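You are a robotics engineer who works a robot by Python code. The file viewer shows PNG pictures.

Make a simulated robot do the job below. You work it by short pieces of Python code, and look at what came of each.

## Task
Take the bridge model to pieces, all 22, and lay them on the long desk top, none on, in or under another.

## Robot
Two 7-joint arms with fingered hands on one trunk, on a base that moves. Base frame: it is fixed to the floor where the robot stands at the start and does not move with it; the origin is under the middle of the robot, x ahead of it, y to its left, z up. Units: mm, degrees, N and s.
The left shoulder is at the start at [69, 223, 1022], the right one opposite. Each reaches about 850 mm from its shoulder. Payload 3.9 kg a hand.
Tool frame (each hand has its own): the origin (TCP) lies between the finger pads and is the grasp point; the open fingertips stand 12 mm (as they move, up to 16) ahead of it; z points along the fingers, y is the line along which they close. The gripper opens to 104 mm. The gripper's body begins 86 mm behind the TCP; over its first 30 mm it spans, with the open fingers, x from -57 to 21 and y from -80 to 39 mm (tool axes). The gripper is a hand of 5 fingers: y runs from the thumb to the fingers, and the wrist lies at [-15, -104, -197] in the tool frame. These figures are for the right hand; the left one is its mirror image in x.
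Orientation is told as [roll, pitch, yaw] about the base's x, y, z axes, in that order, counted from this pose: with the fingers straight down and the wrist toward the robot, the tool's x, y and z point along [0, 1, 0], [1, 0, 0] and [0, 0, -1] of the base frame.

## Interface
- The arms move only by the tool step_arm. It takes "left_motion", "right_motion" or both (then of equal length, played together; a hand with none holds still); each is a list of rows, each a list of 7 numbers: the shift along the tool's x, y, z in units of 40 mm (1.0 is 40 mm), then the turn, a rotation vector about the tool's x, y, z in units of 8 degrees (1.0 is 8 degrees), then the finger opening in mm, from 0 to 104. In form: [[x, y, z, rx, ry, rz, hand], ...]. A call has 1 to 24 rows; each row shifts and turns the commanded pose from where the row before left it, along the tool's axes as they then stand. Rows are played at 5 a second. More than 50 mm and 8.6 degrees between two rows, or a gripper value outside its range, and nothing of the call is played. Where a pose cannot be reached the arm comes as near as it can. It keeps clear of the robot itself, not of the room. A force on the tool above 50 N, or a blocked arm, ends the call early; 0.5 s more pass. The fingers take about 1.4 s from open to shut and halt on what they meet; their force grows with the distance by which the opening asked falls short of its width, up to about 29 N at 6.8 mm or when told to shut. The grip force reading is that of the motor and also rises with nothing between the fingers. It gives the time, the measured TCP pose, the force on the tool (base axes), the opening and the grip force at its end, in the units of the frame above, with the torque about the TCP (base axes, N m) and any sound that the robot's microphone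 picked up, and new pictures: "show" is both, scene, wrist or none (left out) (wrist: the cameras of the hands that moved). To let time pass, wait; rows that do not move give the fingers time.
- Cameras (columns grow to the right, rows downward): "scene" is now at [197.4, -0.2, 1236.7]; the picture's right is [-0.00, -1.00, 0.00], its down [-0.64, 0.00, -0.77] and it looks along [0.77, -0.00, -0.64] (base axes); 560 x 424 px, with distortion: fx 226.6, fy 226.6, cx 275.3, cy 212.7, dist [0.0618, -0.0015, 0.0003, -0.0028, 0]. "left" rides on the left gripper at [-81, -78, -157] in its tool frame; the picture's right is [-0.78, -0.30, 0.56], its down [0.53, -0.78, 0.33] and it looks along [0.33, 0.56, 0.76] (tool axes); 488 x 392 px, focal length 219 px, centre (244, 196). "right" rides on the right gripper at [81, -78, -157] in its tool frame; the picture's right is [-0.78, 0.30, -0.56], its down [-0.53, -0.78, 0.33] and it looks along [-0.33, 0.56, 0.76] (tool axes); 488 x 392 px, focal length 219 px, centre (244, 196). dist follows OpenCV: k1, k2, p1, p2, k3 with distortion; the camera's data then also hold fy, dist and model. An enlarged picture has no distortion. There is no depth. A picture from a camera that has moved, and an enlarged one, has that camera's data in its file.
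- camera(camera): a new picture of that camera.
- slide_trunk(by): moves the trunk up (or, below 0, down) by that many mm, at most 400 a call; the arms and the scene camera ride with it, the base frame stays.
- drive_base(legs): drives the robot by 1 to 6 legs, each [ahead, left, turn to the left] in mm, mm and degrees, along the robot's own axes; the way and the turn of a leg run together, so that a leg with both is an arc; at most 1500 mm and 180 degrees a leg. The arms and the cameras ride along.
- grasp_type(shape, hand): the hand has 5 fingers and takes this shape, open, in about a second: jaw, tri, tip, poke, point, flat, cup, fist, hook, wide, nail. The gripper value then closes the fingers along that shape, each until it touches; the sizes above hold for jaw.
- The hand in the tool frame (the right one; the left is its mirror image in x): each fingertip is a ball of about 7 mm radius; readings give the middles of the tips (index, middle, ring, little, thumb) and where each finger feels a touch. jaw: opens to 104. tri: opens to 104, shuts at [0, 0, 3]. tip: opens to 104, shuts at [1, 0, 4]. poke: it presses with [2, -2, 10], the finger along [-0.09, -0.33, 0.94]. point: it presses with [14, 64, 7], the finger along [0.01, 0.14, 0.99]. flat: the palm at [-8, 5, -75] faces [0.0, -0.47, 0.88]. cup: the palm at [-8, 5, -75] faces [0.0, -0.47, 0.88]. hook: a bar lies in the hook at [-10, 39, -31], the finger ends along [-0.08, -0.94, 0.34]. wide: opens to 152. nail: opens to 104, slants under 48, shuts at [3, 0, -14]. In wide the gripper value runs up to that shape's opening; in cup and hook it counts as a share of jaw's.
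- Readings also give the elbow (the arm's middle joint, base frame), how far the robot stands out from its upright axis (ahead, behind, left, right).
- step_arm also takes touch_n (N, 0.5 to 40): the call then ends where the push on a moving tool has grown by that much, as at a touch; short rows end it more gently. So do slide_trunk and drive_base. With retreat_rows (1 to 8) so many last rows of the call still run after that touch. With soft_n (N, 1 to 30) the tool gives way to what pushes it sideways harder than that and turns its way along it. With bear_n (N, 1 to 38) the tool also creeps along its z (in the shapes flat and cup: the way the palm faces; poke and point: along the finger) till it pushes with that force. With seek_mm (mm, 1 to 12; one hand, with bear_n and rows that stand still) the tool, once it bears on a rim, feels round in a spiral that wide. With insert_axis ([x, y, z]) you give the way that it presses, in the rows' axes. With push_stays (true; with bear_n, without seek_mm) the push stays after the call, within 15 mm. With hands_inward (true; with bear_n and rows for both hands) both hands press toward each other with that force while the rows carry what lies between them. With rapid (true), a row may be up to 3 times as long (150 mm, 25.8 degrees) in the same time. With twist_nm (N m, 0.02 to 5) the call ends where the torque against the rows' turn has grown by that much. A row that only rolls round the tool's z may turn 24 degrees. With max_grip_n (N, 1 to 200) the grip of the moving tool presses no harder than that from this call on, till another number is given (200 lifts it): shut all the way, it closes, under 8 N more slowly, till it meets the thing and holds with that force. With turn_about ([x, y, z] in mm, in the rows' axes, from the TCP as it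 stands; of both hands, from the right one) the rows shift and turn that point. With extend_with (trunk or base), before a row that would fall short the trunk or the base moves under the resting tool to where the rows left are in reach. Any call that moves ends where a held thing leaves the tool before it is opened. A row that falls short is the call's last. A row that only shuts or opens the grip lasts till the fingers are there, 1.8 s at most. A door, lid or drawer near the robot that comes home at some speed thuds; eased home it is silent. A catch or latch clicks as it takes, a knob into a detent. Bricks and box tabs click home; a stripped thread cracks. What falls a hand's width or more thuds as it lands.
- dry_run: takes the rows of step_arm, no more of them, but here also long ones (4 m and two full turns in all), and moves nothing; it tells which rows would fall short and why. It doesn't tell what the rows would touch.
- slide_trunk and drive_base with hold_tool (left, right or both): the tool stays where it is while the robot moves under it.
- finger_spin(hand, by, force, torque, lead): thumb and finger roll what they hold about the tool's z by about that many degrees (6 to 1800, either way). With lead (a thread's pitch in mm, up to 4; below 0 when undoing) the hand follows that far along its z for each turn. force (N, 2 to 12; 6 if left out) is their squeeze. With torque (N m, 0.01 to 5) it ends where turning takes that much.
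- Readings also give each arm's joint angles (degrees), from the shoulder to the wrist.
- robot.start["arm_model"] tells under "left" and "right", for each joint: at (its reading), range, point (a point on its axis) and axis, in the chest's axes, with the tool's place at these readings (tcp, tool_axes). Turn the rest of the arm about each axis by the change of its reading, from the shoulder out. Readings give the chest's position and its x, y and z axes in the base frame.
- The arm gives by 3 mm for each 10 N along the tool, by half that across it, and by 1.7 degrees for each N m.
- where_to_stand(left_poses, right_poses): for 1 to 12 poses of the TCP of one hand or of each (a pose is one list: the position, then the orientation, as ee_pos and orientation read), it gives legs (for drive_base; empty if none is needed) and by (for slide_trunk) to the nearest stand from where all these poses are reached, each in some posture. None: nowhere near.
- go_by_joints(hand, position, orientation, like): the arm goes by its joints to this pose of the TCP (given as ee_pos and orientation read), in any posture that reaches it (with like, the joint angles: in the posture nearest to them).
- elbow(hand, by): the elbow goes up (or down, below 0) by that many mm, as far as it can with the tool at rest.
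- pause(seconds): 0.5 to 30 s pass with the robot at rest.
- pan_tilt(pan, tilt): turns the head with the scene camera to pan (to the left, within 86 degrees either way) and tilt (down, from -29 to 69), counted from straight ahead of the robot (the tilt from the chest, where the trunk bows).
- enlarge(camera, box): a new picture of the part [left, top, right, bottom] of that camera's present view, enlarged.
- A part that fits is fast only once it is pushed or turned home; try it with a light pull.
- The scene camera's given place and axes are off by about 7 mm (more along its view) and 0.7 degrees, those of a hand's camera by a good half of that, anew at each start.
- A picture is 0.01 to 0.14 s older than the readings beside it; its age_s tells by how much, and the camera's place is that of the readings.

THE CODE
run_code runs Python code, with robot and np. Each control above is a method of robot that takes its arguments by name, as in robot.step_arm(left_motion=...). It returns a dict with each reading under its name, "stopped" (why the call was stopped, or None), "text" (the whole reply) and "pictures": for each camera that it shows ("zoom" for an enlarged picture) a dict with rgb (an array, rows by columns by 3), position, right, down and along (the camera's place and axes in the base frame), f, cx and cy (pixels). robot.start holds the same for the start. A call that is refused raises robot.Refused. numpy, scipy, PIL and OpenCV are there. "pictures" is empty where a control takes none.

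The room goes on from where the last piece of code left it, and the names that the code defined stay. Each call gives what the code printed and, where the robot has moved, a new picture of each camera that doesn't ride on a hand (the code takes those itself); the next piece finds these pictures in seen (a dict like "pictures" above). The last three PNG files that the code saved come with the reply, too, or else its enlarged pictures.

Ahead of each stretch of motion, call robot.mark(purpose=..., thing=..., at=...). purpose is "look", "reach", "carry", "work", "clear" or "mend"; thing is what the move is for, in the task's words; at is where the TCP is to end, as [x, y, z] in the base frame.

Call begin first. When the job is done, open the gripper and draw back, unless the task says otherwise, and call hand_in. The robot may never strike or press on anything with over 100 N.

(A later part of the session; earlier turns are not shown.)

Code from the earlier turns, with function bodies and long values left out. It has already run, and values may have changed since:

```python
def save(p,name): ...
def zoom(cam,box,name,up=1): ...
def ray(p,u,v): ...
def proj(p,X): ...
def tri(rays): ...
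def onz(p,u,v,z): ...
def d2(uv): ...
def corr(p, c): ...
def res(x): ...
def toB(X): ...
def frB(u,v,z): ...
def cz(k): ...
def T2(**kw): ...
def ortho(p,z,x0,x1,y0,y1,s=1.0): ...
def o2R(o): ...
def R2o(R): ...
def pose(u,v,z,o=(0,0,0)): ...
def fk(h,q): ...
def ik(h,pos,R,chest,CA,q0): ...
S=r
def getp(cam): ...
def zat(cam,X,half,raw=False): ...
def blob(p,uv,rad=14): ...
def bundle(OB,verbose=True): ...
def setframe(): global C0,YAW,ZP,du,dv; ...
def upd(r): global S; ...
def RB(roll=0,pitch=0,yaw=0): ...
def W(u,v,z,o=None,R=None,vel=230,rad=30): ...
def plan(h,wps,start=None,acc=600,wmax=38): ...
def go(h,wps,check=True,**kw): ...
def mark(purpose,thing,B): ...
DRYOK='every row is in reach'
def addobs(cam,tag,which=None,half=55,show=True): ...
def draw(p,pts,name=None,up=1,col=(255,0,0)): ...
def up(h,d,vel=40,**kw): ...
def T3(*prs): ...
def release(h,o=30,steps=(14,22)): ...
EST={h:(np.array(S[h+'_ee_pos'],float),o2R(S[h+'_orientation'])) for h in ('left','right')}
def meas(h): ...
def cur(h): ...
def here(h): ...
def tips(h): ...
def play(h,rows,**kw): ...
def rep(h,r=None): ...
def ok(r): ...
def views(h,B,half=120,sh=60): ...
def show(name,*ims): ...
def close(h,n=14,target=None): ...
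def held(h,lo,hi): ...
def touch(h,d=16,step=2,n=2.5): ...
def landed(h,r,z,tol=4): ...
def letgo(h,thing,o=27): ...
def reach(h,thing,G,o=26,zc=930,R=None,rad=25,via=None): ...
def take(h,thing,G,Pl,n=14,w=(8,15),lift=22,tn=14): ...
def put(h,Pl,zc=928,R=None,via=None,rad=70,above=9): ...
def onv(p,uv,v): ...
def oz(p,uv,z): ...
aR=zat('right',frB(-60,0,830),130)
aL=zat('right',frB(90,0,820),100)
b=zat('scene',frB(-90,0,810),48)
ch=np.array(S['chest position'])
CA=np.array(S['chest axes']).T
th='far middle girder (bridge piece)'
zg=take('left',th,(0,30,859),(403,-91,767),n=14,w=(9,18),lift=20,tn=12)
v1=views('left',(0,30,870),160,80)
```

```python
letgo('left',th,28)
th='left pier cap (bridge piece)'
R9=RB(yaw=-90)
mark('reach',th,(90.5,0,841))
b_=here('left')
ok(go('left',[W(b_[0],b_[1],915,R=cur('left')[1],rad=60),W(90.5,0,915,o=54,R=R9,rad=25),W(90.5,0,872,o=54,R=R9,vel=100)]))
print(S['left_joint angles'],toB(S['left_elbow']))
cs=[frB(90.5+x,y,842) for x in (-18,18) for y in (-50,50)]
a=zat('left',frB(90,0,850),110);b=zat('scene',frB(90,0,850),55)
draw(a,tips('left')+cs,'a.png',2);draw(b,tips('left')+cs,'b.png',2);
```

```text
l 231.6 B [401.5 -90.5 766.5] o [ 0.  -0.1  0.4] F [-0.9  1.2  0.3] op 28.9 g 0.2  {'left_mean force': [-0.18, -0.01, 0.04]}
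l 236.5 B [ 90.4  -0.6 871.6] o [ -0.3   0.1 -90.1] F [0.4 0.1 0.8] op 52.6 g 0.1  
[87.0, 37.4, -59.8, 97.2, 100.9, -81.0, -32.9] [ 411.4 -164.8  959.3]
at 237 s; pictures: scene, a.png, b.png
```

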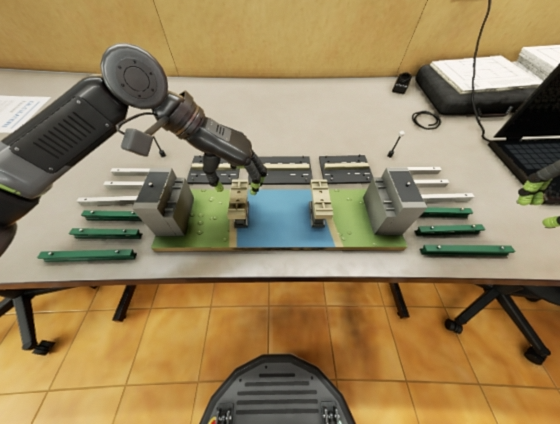

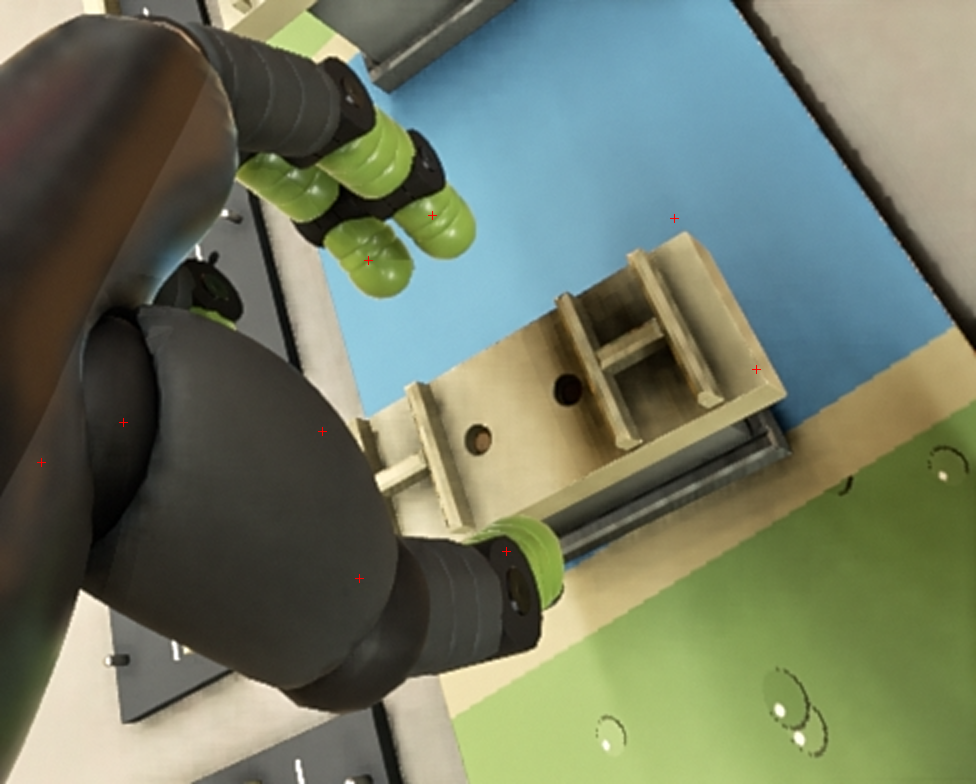

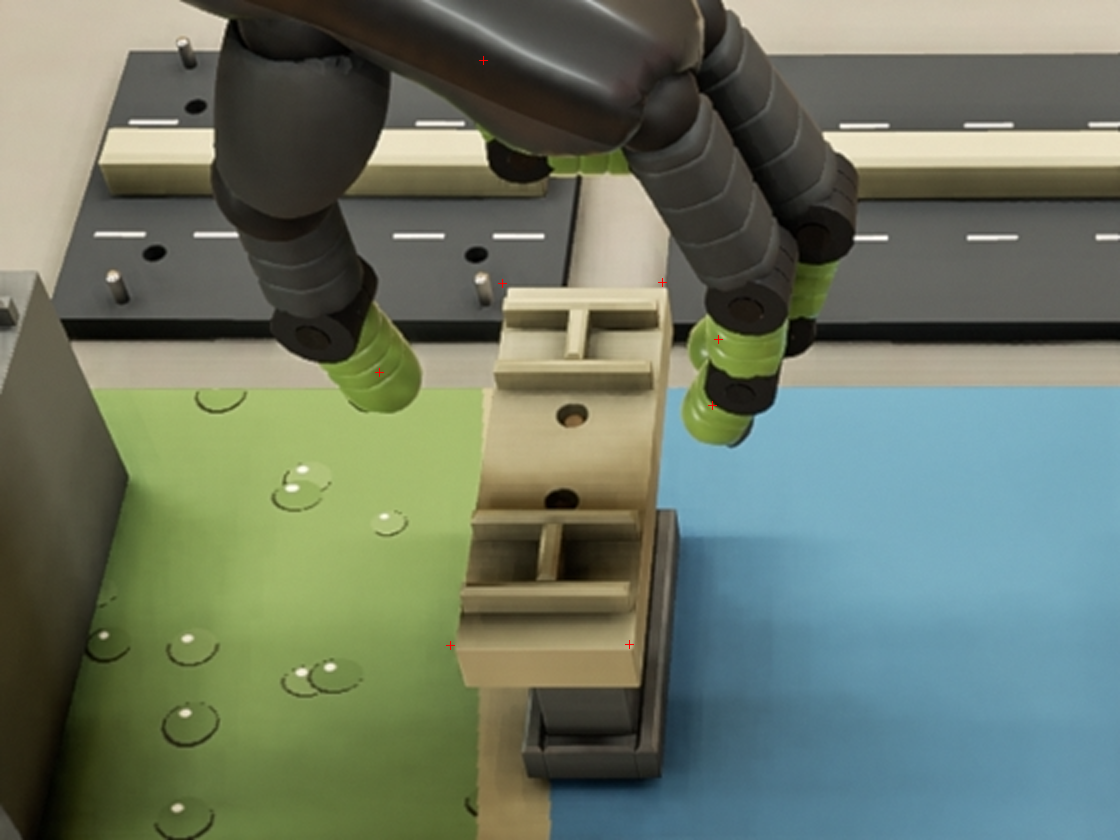

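```python
print(T3((a,(479,439)),(b,(572,415))),T3((a,(568,389)),(b,(562,499))),T3((a,(687,232)),(b,(637,650))),T3((a,(768,381)),(b,(457,651))))
ok(go('left',[W(90,-0.5,840.5,o=50,R=R9,vel=80)]))
zg=take('left',th,(90,-0.5,840.8),(560,105,762),n=16,w=(31,41),lift=22,tn=12)
a=zat('left',frB(90,0,840),110);b=zat('scene',frB(90,0,840),55)
draw(a,[],'a.png',2);draw(b,[],'b.png',2);
```

```text
(array([ 90.9,  14.3, 836.2]), [1.1, 1.1]) (array([ 91. , -10.3, 837.2]), [1.4, 1.4]) (array([ 72.7, -48.8, 835.9]), [1.6, 1.6]) (array([109. , -49.1, 836.7]), [1.4, 1.4])
l 237.6 B [ 89.9  -3.1 841.5] o [ -0.3   0.1 -90.2] F [0.3 1.  0.5] op 49.8 g 0.1  
l 238.8 B [ 89.7  -0.6 841.5] o [ -0.3   0.1 -90.1] F [-0.1 -0.5 -0.5] op 32.4 g 16.1  {'left_mean force': [-0.04, -0.23, 0.31], 'left_touch': [[-7.9, 15.7, 3.5], [8.8, 15.9, 4.2], None, None, [-0.1, -20.0, 3.1]]}
l 240.1 B [ 89.5  -1.7 863.9] o [ -0.3   0.1 -90.1] F [-0.4  0.2 -0.2] op 30.0 g 15.5  {'left_touch': [[-8.8, 16.2, 4.2], [8.2, 15.8, 3.8], None, None, [-0.4, -20.3, 3.1]]}
at 240 s; pictures: scene, a.png, b.png
```

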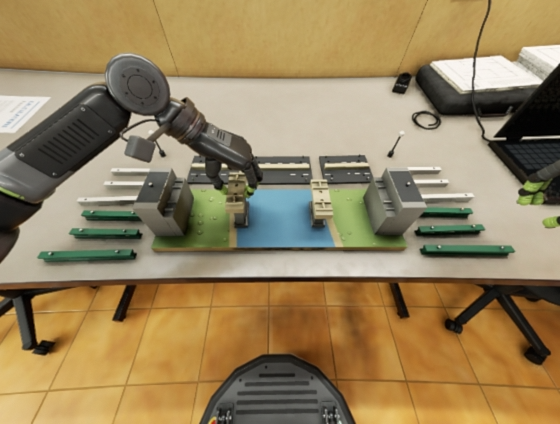

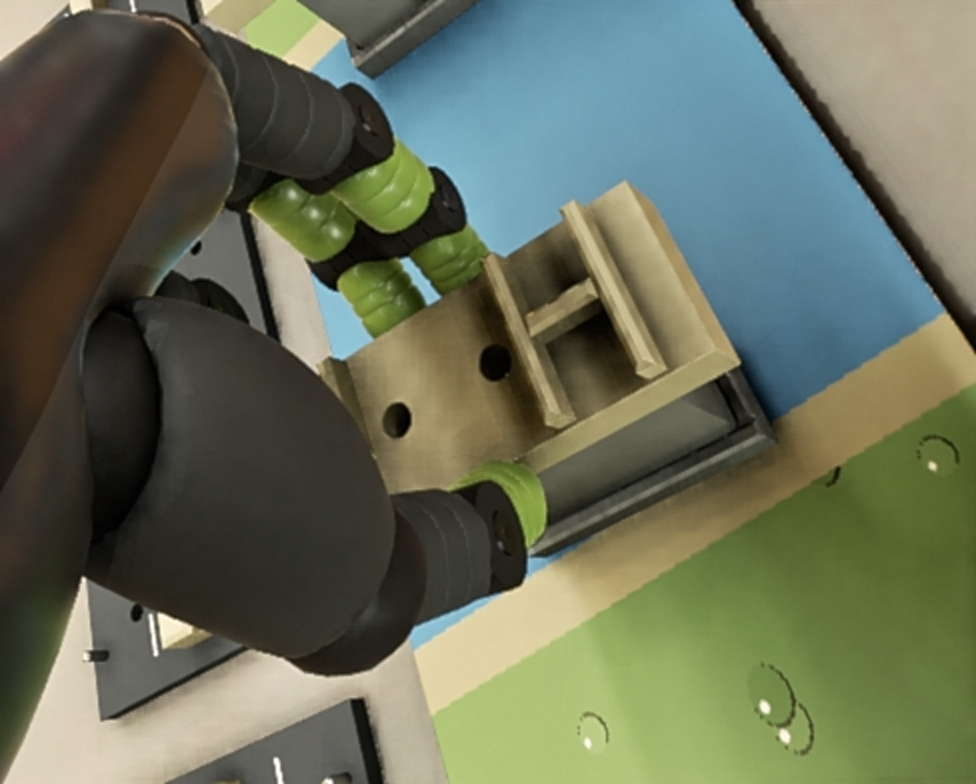

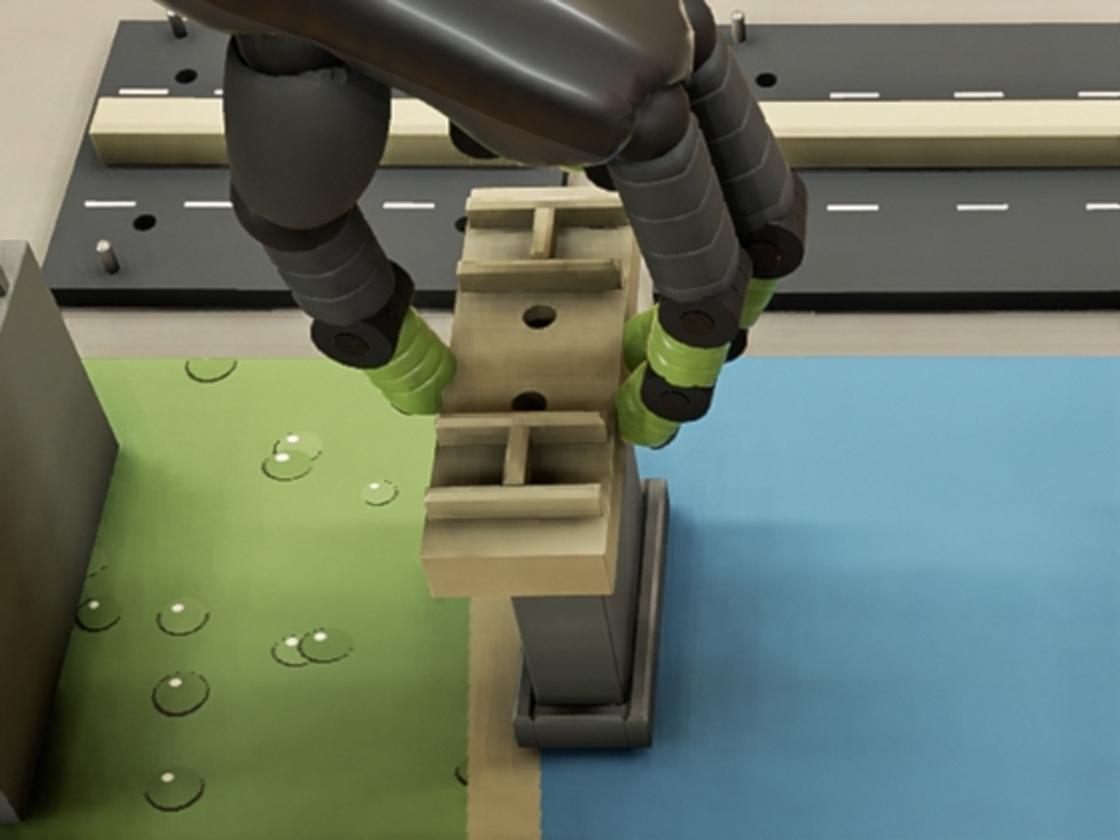

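```python
put('left',(560,105,763),zc=915,above=10)
v1=views('left',(560,105,762),130,60);print(S['left_joint angles'],toB(S['left_elbow']))
def letgo(h,thing,o=27,steps=(16,22)):
    b=here(h);mark('clear',thing,(b[0],b[1],b[2]+50));ok(release(h,o,steps))
letgo('left',th,52,(38,45))
b=zat('scene',frB(90,0,810),47);draw(b,[],'b.png',2);show('a.png',v1)
```

```text
l 245.1 B [560.3 106.6 772.6] o [-0.1 -0.5 -0.3] F [-1.  -0.4  0.6] op 30.0 g 16.0  {'left_touch': [[-8.9, 15.7, 4.1], [8.6, 15.8, 3.9], None, None, [0.2, -20.1, 2.7]]}
l 247.1 B [560.3 108.  763.4] o [ 0.  -0.3 -0.3] F [ 0.5 -0.2  1.8] op 30.0 g 16.0 STOP:stopped in row 7 (left hand): the force on the tool changed by as much as was asked; the commanded pose now li {'left_touch': [[-9.1, 15.5, 4.5], [8.7, 17.8, 4.7], None, None, [-0.3, -19.0, 4.2]]}
[73.7, 67.2, -57.9, 64.1, 83.0, -53.4, -8.0] [ 525.5 -298.2  963.8]
l 249.1 B [560.5 107.9 763. ] o [ 0.  -0.3 -0.3] F [1.2 0.3 0.7] op 52.0 g 0.0  {'left_mean force': [0.12, -0.14, 0.3]}
at 249 s; pictures: scene, b.png, a.png
```

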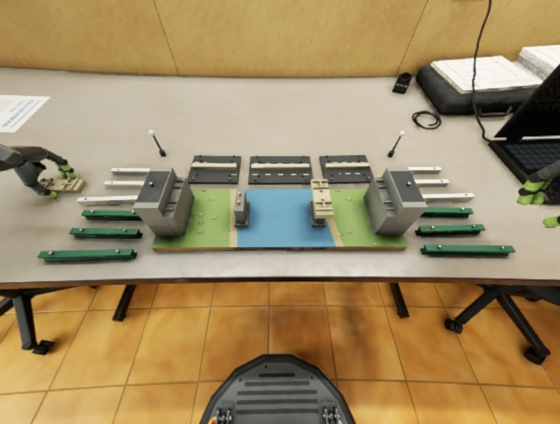

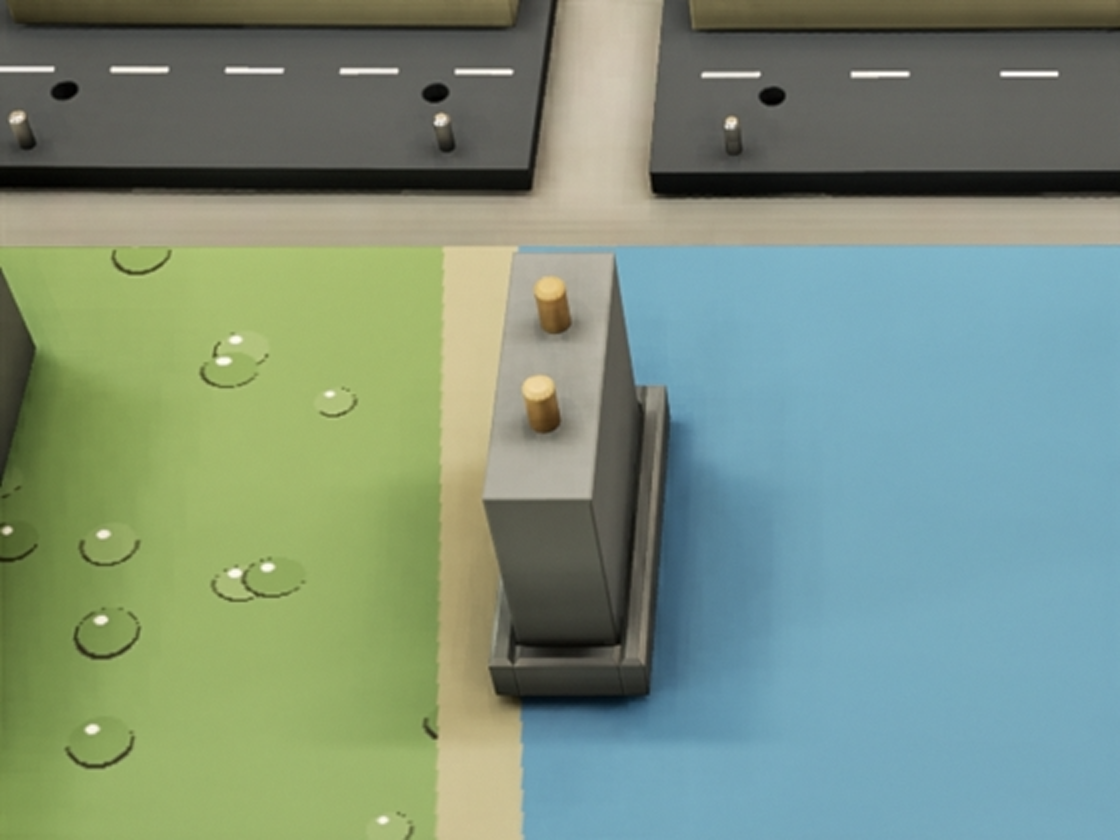

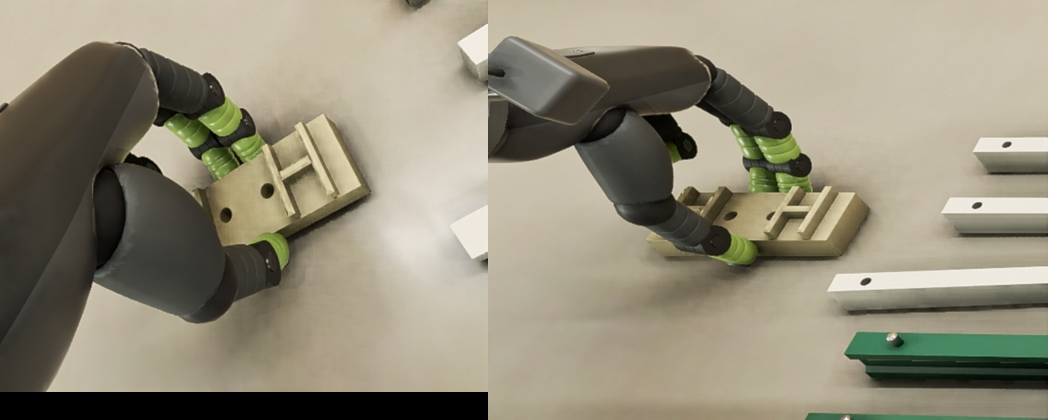

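```python
print([oz(b,uv,828) for uv in ((484,498),(592,498),(513,254),(614,254))])
ch=np.array(S['chest position']);CA=np.array(S['chest axes']).T
for B in ((-90,0,915),(-90,0,841),(-90,0,824),(90,0,824)):
    q,e=ik('left',frB(*B),R9,ch,CA,np.array([87.0, 37.4, -59.8, 97.2, 100.9, -81.0, -32.9]))
    pts=[toB(ch+CA@p) for p in fk('left',q)[2]]
    seg=np.linspace(pts[3],pts[5],50);box=np.clip(seg,[215,-54,766],[279,54,880]);print(B,q.round(0),round(e,1),pts[3].round(0),pts[5].round(0),'clear',np.linalg.norm(seg-box,axis=1).min().round(0))
b_=here('left')
rows=plan('left',[W(b_[0],b_[1],915,R=cur('left')[1],rad=60),W(-90,0,915,o=52,R=R9,rad=25),W(-90,0,872,o=52,R=R9,vel=100)]);print(len(rows),robot.dry_run(left_motion=rows[:24])['text'])
```

```text
[array([ 99.1, -30.5, 828. ]), array([ 79.3, -30.5, 828. ]), array([ 99.3,  28.7, 828. ]), array([ 79.6,  28.6, 828. ])]
(-90, 0, 915) [ 97.  10. -66.  82.  94. -78. -20.] 0.0 [ 269. -105. 1000.] [  14.   15. 1112.] clear 131.0
(-90, 0, 841) [ 89.  12. -68.  84.  88. -72. -22.] 0.0 [ 277. -112.  955.] [  14.   15. 1038.] clear 95.0
(-90, 0, 824) [ 87.  12. -69.  84.  87. -71. -23.] 0.0 [ 278. -115.  946.] [  14.   15. 1021.] clear 87.0
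(90, 0, 824) [ 82.  38. -62.  97.  97. -77. -36.] 0.0 [ 417. -174.  939.] [ 195.   15. 1021.] clear 106.0
22 every row is in reach
left fingertips at the last pose, as now bent (base frame): [[703.0, -115.0, 871.0], [719.0, -117.0, 870.0], [740.0, -79.0, 930.0], [751.0, -80.0, 936.0], [719.0, -50.0, 871.0]]
at 249 s; pictures: scene
```

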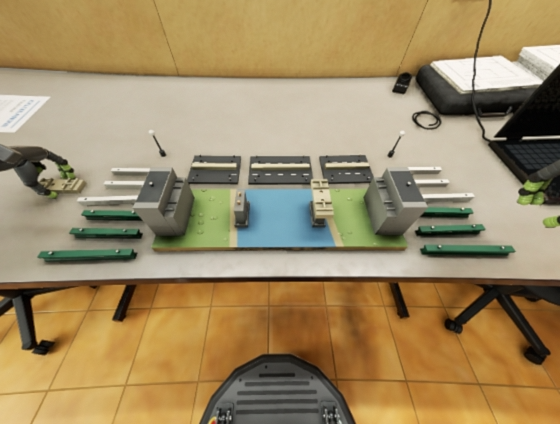

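```python
th='right pier cap (bridge piece)'
def fclear():
    ch=np.array(S['chest position']);CA=np.array(S['chest axes']).T
    pts=[toB(ch+CA@p) for p in fk('left',np.array(S['left_joint angles']))[2]]
    seg=np.linspace(pts[3],pts[5],50);box=np.clip(seg,[215,-54,766],[279,54,880]);c=np.linalg.norm(seg-box,axis=1).min();print('elbow',pts[3].round(0),'clear',c.round(0));return c
reach('left',th,(-90,-0.5,841),o=52,zc=915,R=R9);fclear()
v0=views('left',(-90,0,840),110,55)
zg=take('left',th,(-90,-0.5,841),(562,25,762),n=16,w=(31,41),lift=22,tn=12)
show('a.png',v0,views('left',(-90,0,840),110,55))
```

```text
l 254.8 B [-92.2  -0.6 844. ] o [ -0.3  -0.1 -89.7] F [-0.   0.5  1.2] op 51.9 g 0.1  
elbow [ 275. -112.  952.] clear 92.0
l 256.1 B [-89.8  -0.9 840.7] o [ -0.3  -0.1 -89.7] F [ 0.2 -0.3  0.1] op 31.3 g 16.0  {'left_mean force': [-0.18, -0.04, -0.08], 'left_touch': [[-7.7, 16.5, 3.9], [9.2, 16.0, 3.8], None, None, [-0.6, -20.1, 2.3]]}
l 257.4 B [-88.9  -0.9 864.1] o [ -0.3  -0.1 -89.7] F [ 0.6 -0.9 -0.3] op 29.8 g 16.5  {'left_touch': [[-9.3, 16.6, 3.6], [7.9, 16.4, 3.8], None, None, [-0.4, -20.4, 3.3]]}
at 257 s; pictures: scene, a.png
```

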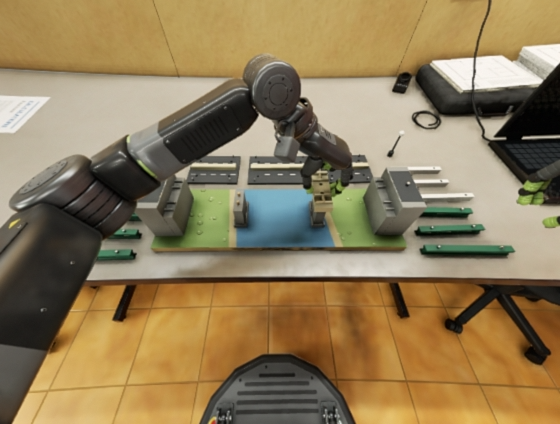

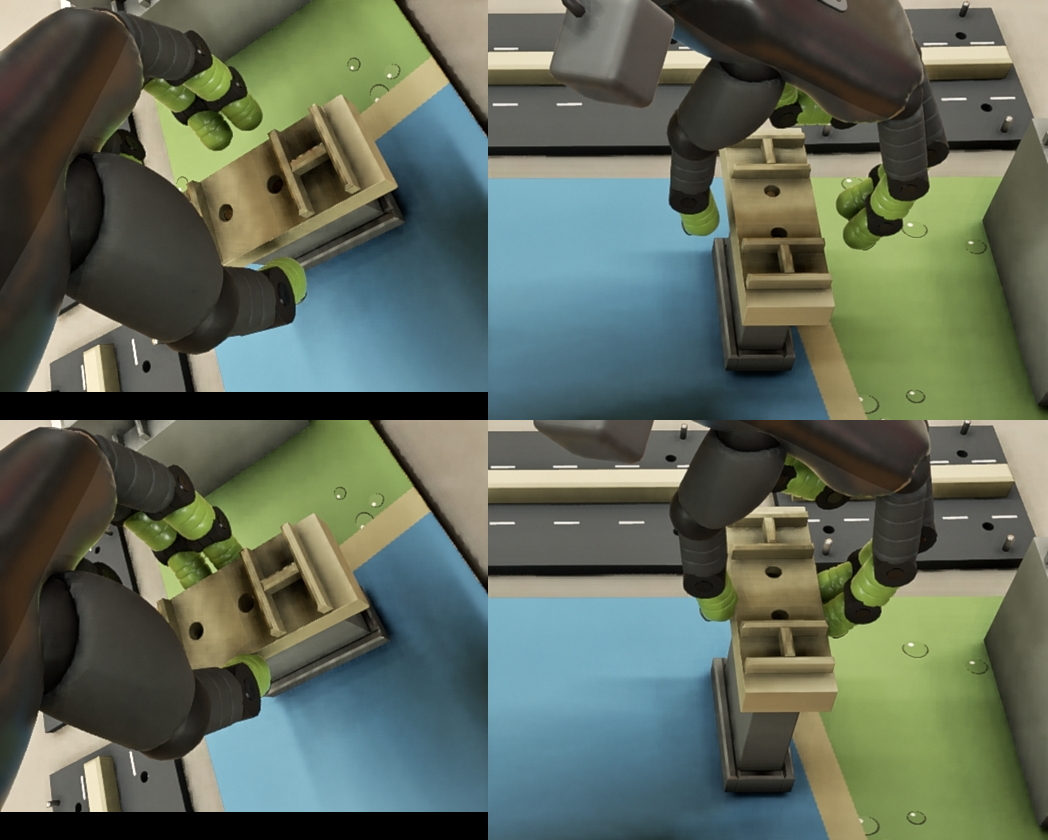

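```python
put('left',(562,25,762.5),zc=915,above=10)
v1=views('left',(562,50,762),130,60)
letgo('left',th,52,(38,45))
th='left pier (bridge piece)'
reach('left',th,(90,-0.5,822),o=38,zc=915,R=R9);fclear()
zg=take('left',th,(90,-0.5,822),(638,-55,806),n=16,w=(15,25),lift=24,tn=12)
show('a.png',v1,views('left',(90,0,810),110,55))
```

```text
l 262.9 B [563.   26.6 773.3] o [ 0.1  0.2 -0.3] F [ 0.3  0.1 -0.5] op 29.3 g 16.0  {'left_touch': [[-7.4, 16.6, 3.6], [9.0, 17.4, 3.9], None, None, [0.3, -19.5, 3.3]]}
l 264.9 B [561.4  25.2 762. ] o [ 0.1  0.2 -0.3] F [-0.8 -1.6  0.8] op 29.2 g 15.9 STOP:stopped in row 8 (left hand): the force on the tool changed by as much as was asked; the commanded pose now li {'left_touch': [[-7.3, 17.1, 4.3], [9.1, 17.0, 3.8], None, None, [-0.1, -19.3, 3.4]]}
l 266.8 B [561.6  25.3 761.8] o [ 0.1  0.1 -0.3] F [ 0.1 -0.   0.4] op 51.0 g 0.0  {'left_mean force': [-0.13, -0.22, 0.27]}
l 272.4 B [ 89.2   0.7 826.6] o [  0.1  -0.1 -89.7] F [-0.6  0.5 -0.2] op 38.8 g 0.1  
elbow [ 410. -173.  925.] clear 102.0
l 273.7 B [ 90.1   2.3 824.1] o [  0.1  -0.1 -89.7] F [-0.8 -0.2 -0.5] op 14.9 g 15.9  {'left_mean force': [-0.06, -0.31, 0.1], 'left_touch': [[-8.4, 8.4, 5.1], [9.9, 8.7, 5.7], None, None, [-0.4, -11.9, 3.1]]}
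l 275.1 B [ 91.1   1.9 845.6] o [  0.1  -0.1 -89.7] F [ 0.1 -0.2 -0.7] op 14.1 g 15.7  {'left_touch': [[-9.4, 7.4, 3.9], [8.6, 9.1, 4.0], None, None, [-0.6, -11.3, 3.5]]}
at 275 s; pictures: scene, a.png
```

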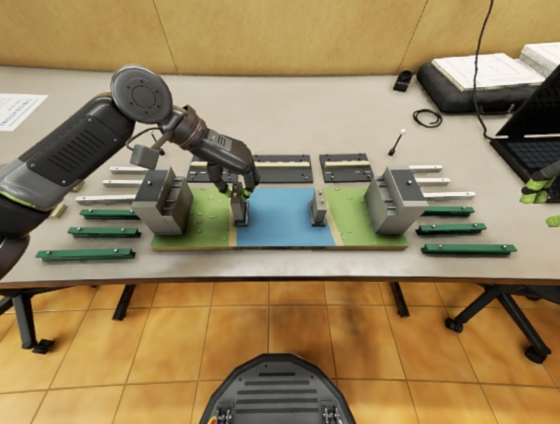

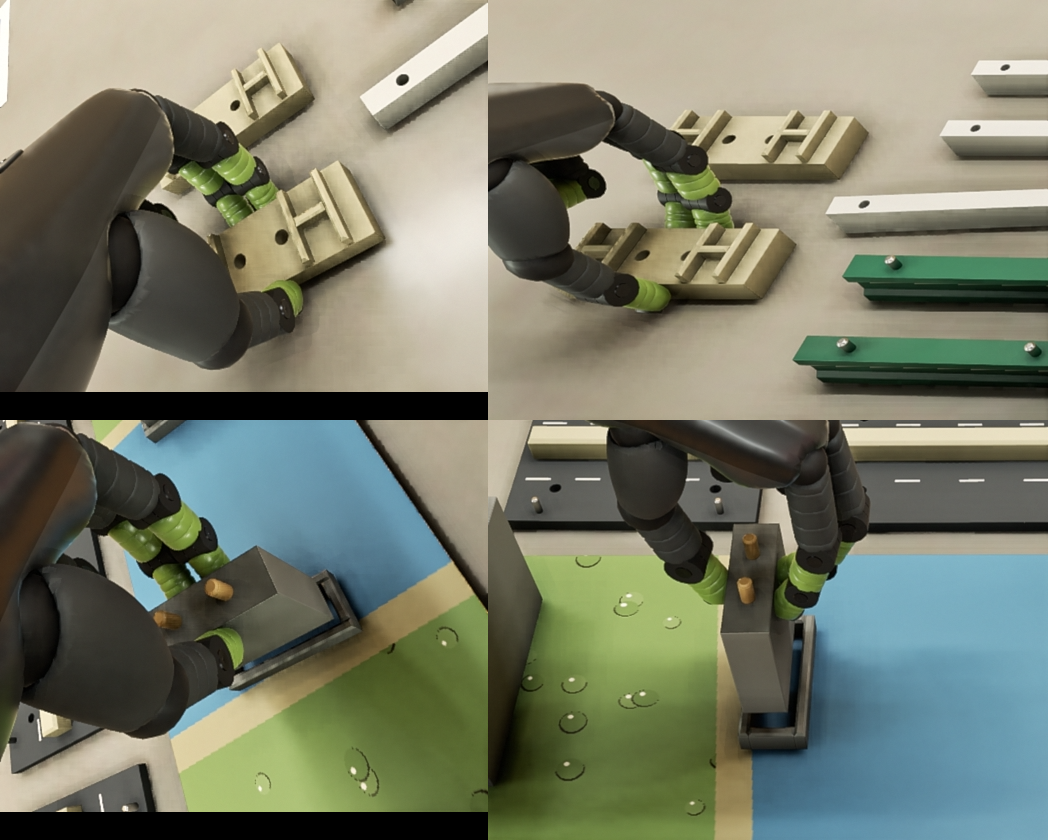

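```python
put('left',(638,-55,807.5),zc=955,above=10)
v1=views('left',(638,-55,780),130,60)
letgo('left',th,38,(22,30))
th='right pier (bridge piece)'
reach('left',th,(-90,-0.5,823),o=38,zc=920,R=R9);fclear()
zg=take('left',th,(-90,-0.5,823),(550,-55,806),n=16,w=(15,25),lift=24,tn=12)
show('a.png',v1,views('left',(-90,0,810),110,55))
```

```text
l 280.6 B [638.8 -55.6 813.4] o [-0.1 -0.1 -0.2] F [ 0.5 -0.6 -0.6] op 14.1 g 15.9  {'left_touch': [[-8.8, 9.0, 3.7], [9.0, 8.8, 4.5], None, None, [-1.7, -11.2, 2.7]]}
l 282.7 B [637.7 -53.7 804.5] o [-0.1 -0.1 -0.2] F [ 1.1 -0.2  0.7] op 14.1 g 16.0 STOP:stopped in row 8 (left hand): the force on the tool changed by as much as was asked; the commanded pose now li {'left_touch': [[-9.2, 8.4, 3.4], [9.3, 9.5, 4.0], None, None, [-1.2, -10.4, 3.1]]}
l 284.4 B [637.8 -53.7 804.4] o [-0.1 -0.1 -0.2] F [ 1.   1.3 -0.1] op 35.8 g 0.0  {'left_mean force': [-0.09, 0.05, -0.05]}
l 291.0 B [-88.2   0.7 825.5] o [  0.1   0.  -89.8] F [0.5 0.2 0.9] op 35.9 g 0.0  
elbow [ 273. -114.  929.] clear 75.0
l 292.2 B [-88.7   0.9 822.8] o [  0.    0.  -89.7] F [-0.8  0.5 -0.1] op 15.4 g 15.8  {'left_mean force': [0.02, -0.13, 0.18], 'left_touch': [[-8.9, 10.4, 4.2], [9.5, 10.6, 4.3], None, None, [0.5, -10.1, 3.1]]}
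l 293.5 B [-89.4   1.2 848.3] o [  0.    0.  -89.7] F [-0.2  0.7 -0.8] op 14.6 g 15.9  {'left_touch': [[-9.7, 10.0, 4.4], [9.1, 9.7, 3.0], None, None, [-0.2, -9.8, 3.6]]}
at 294 s; pictures: scene, a.png
```

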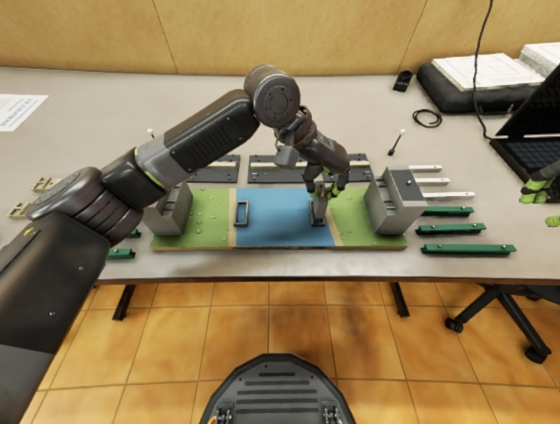

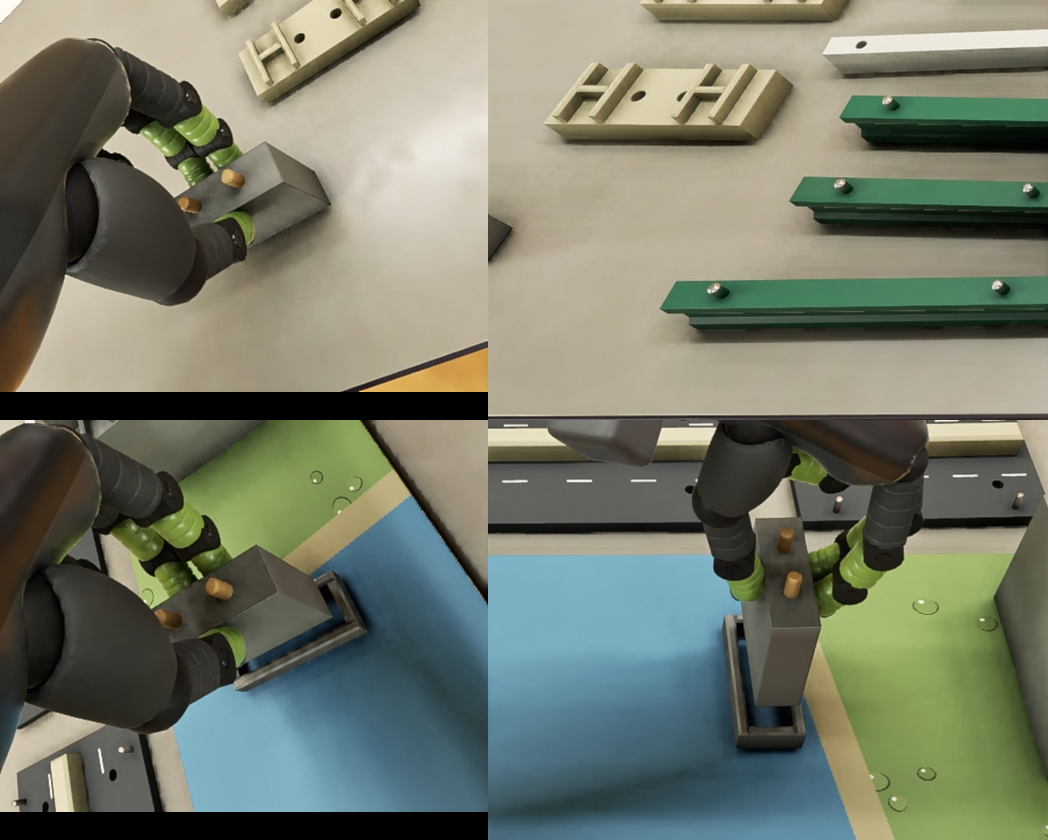

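```python
put('left',(550,-55,805.5),zc=955,above=10)
letgo('left',th,38,(22,30))
mark('clear',th,(545,-65,960))
ok(go('left',[W(550,-55,880,rad=30),W(545,-65,960,o=70)]))
print(S['left_joint angles'])
draw(getp('left'),[],'a.png',2);draw(getp('right'),[],'b.png',2);draw(zat('scene',frB(0,0,780),150),[],'c.png',2);
```

```text
l 299.2 B [551.7 -53.4 814.8] o [0.2 0.2 0. ] F [-0.7 -0.2 -1. ] op 14.7 g 15.6  {'left_touch': [[-7.2, 10.3, 4.1], [8.9, 9.7, 3.4], None, None, [1.1, -10.5, 4.0]]}
l 301.3 B [550.3 -54.9 804.8] o [ 0.   0.2 -0.2] F [0.1 0.2 0.3] op 14.3 g 15.7 STOP:stopped in row 8 (left hand): the force on the tool changed by as much as was asked; the commanded pose now li {'left_touch': [[-7.8, 10.1, 4.4], [9.2, 10.3, 3.8], None, None, [-0.2, -10.1, 2.5]]}
l 303.4 B [550.  -54.6 803.9] o [ 0.   0.2 -0.2] F [-0.1 -0.6  0.1] op 34.9 g 0.0  {'left_mean force': [0.09, 0.09, 0.15]}
l 305.1 B [546.8 -66.3 960.2] o [ 0.  -0.4  0.3] F [0.1 0.2 0.1] op 70.6 g 0.1  
[71.0, 99.8, -38.8, 98.5, 96.6, -72.0, 2.8]
at 305 s; pictures: scene, a.png, b.png, c.png
```

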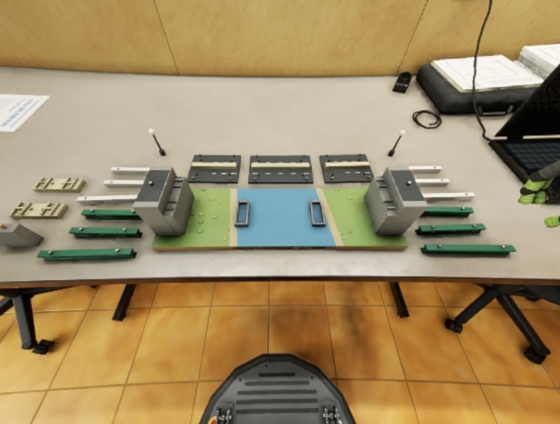

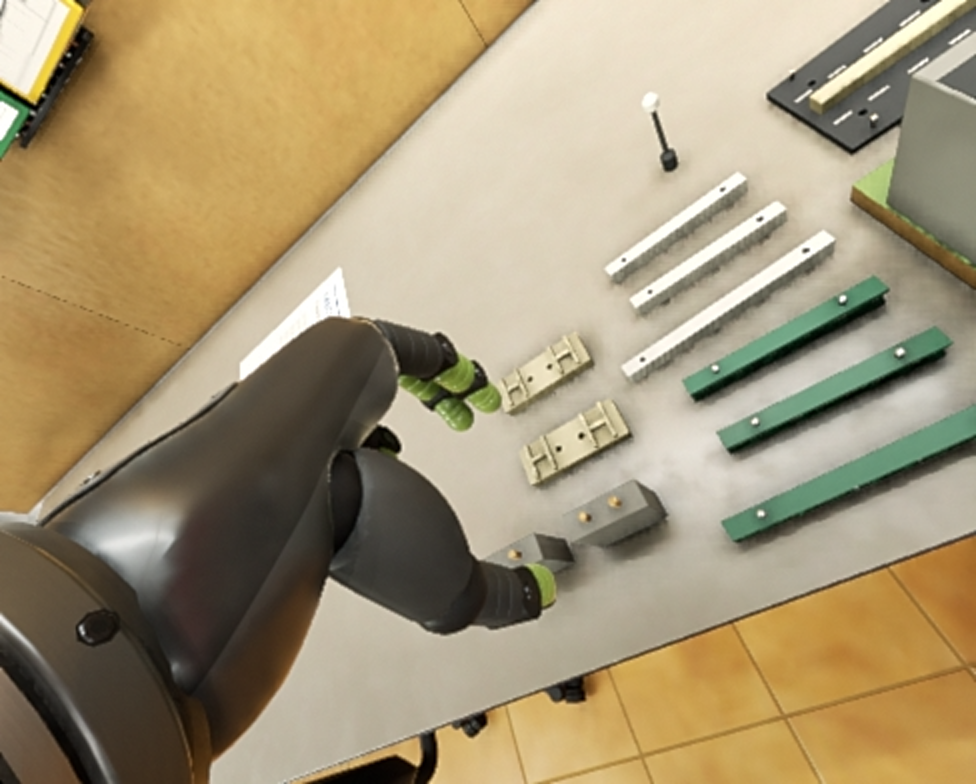

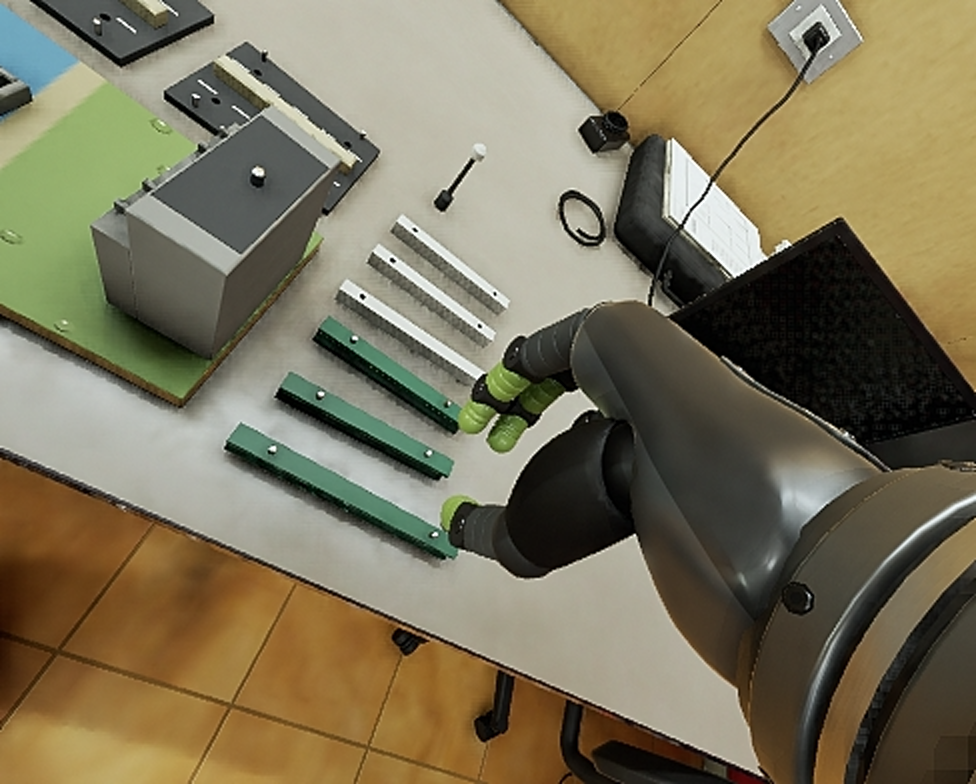

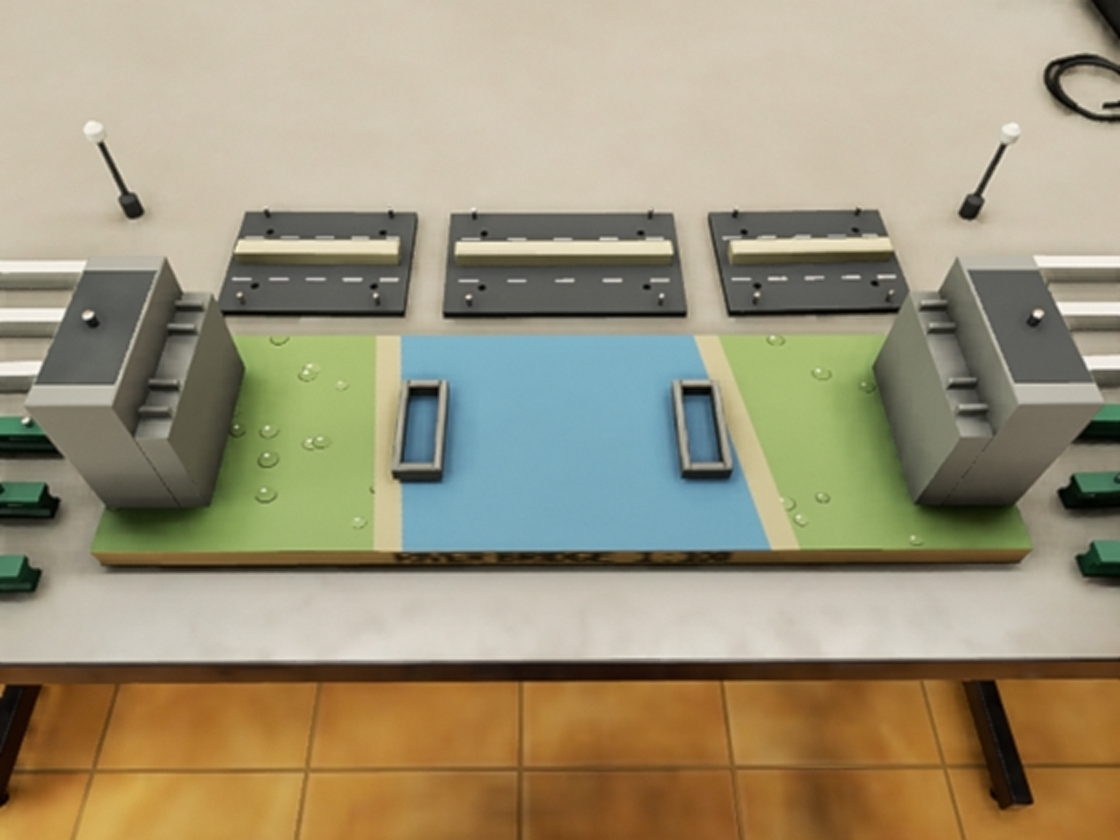

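```python
EST['right']=meas('right')
mark('clear','bridge model pieces',(-410,-125,975))
rl=plan('left',[W(520,-105,985,o=104)]);rr=plan('right',[W(-410,-125,975,o=104)])
n=max(len(rl),len(rr));rl+=[[0,0,0,0,0,0,104.]]*(n-len(rl));rr+=[[0,0,0,0,0,0,104.]]*(n-len(rr))
t=robot.dry_run(left_motion=rl,right_motion=rr)['text'];print(t.split('\n')[0])
if DRYOK in t:
    r=upd(robot.step_arm(left_motion=rl,right_motion=rr));rep('left');rep('right')
draw(zat('left',frB(580,-20,780),75),[],'a.png',2)
sc=getp('scene');draw(sc,[frB(279,-85,766),frB(-279,-85,766),frB(257,0,880),frB(-257,0,880)],'b.png',2);
```

```text
every row is in reach
l 306.8 B [ 518.7 -105.4  985.1] o [ 0.  -0.4  0.3] F [-0.2  0.4  0.7] op 94.8 g 0.0  
r 306.8 B [-410.9 -124.8  974.4] o [0.2 0.1 0. ] F [ 0.4  0.1 -0.8] op 98.3 g 0.1
at 308 s; pictures: scene, a.png, b.png
```

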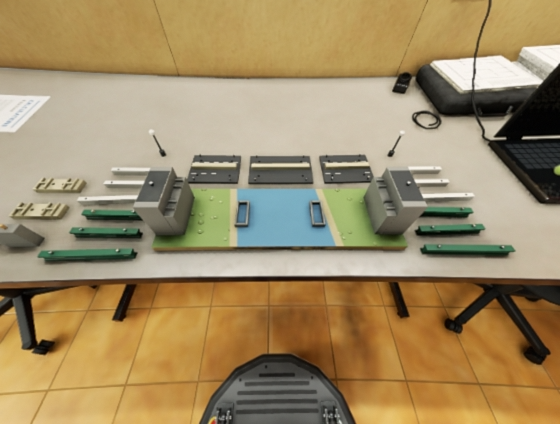

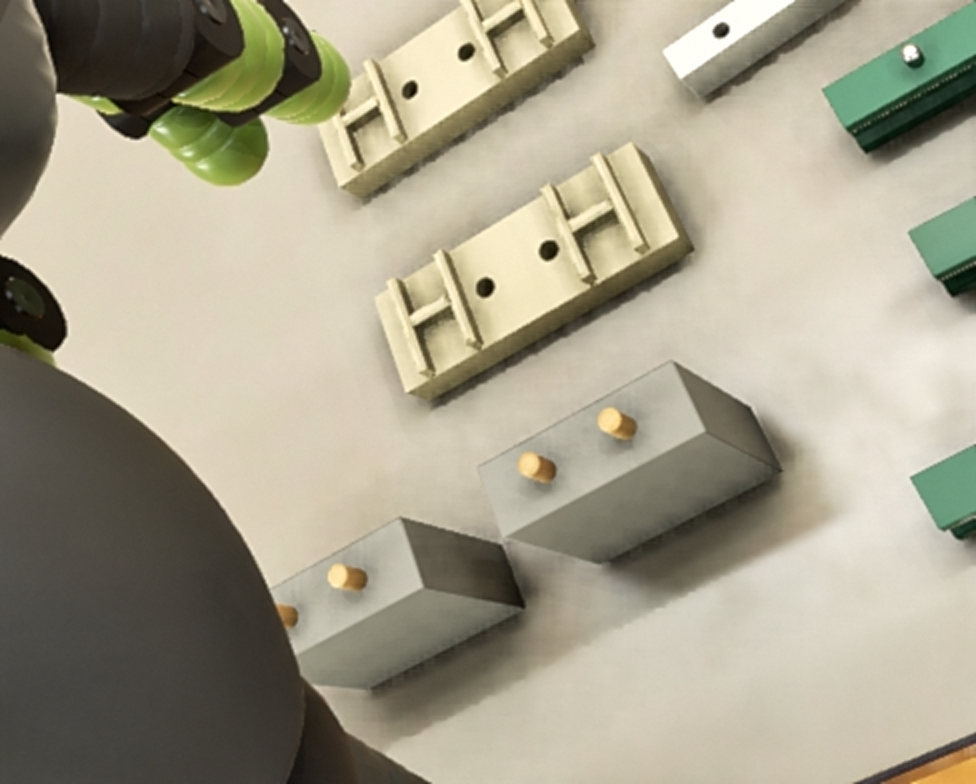

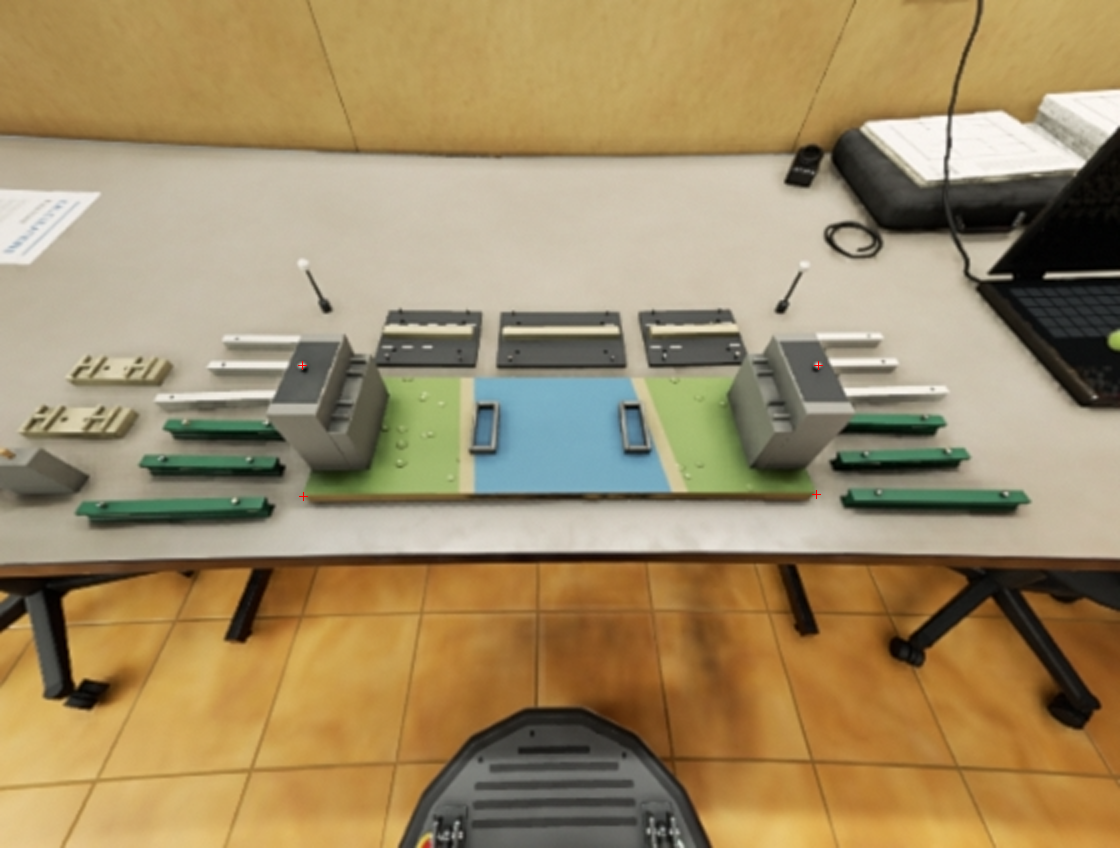

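Request:
hand_in()

```text
Handed in.
```

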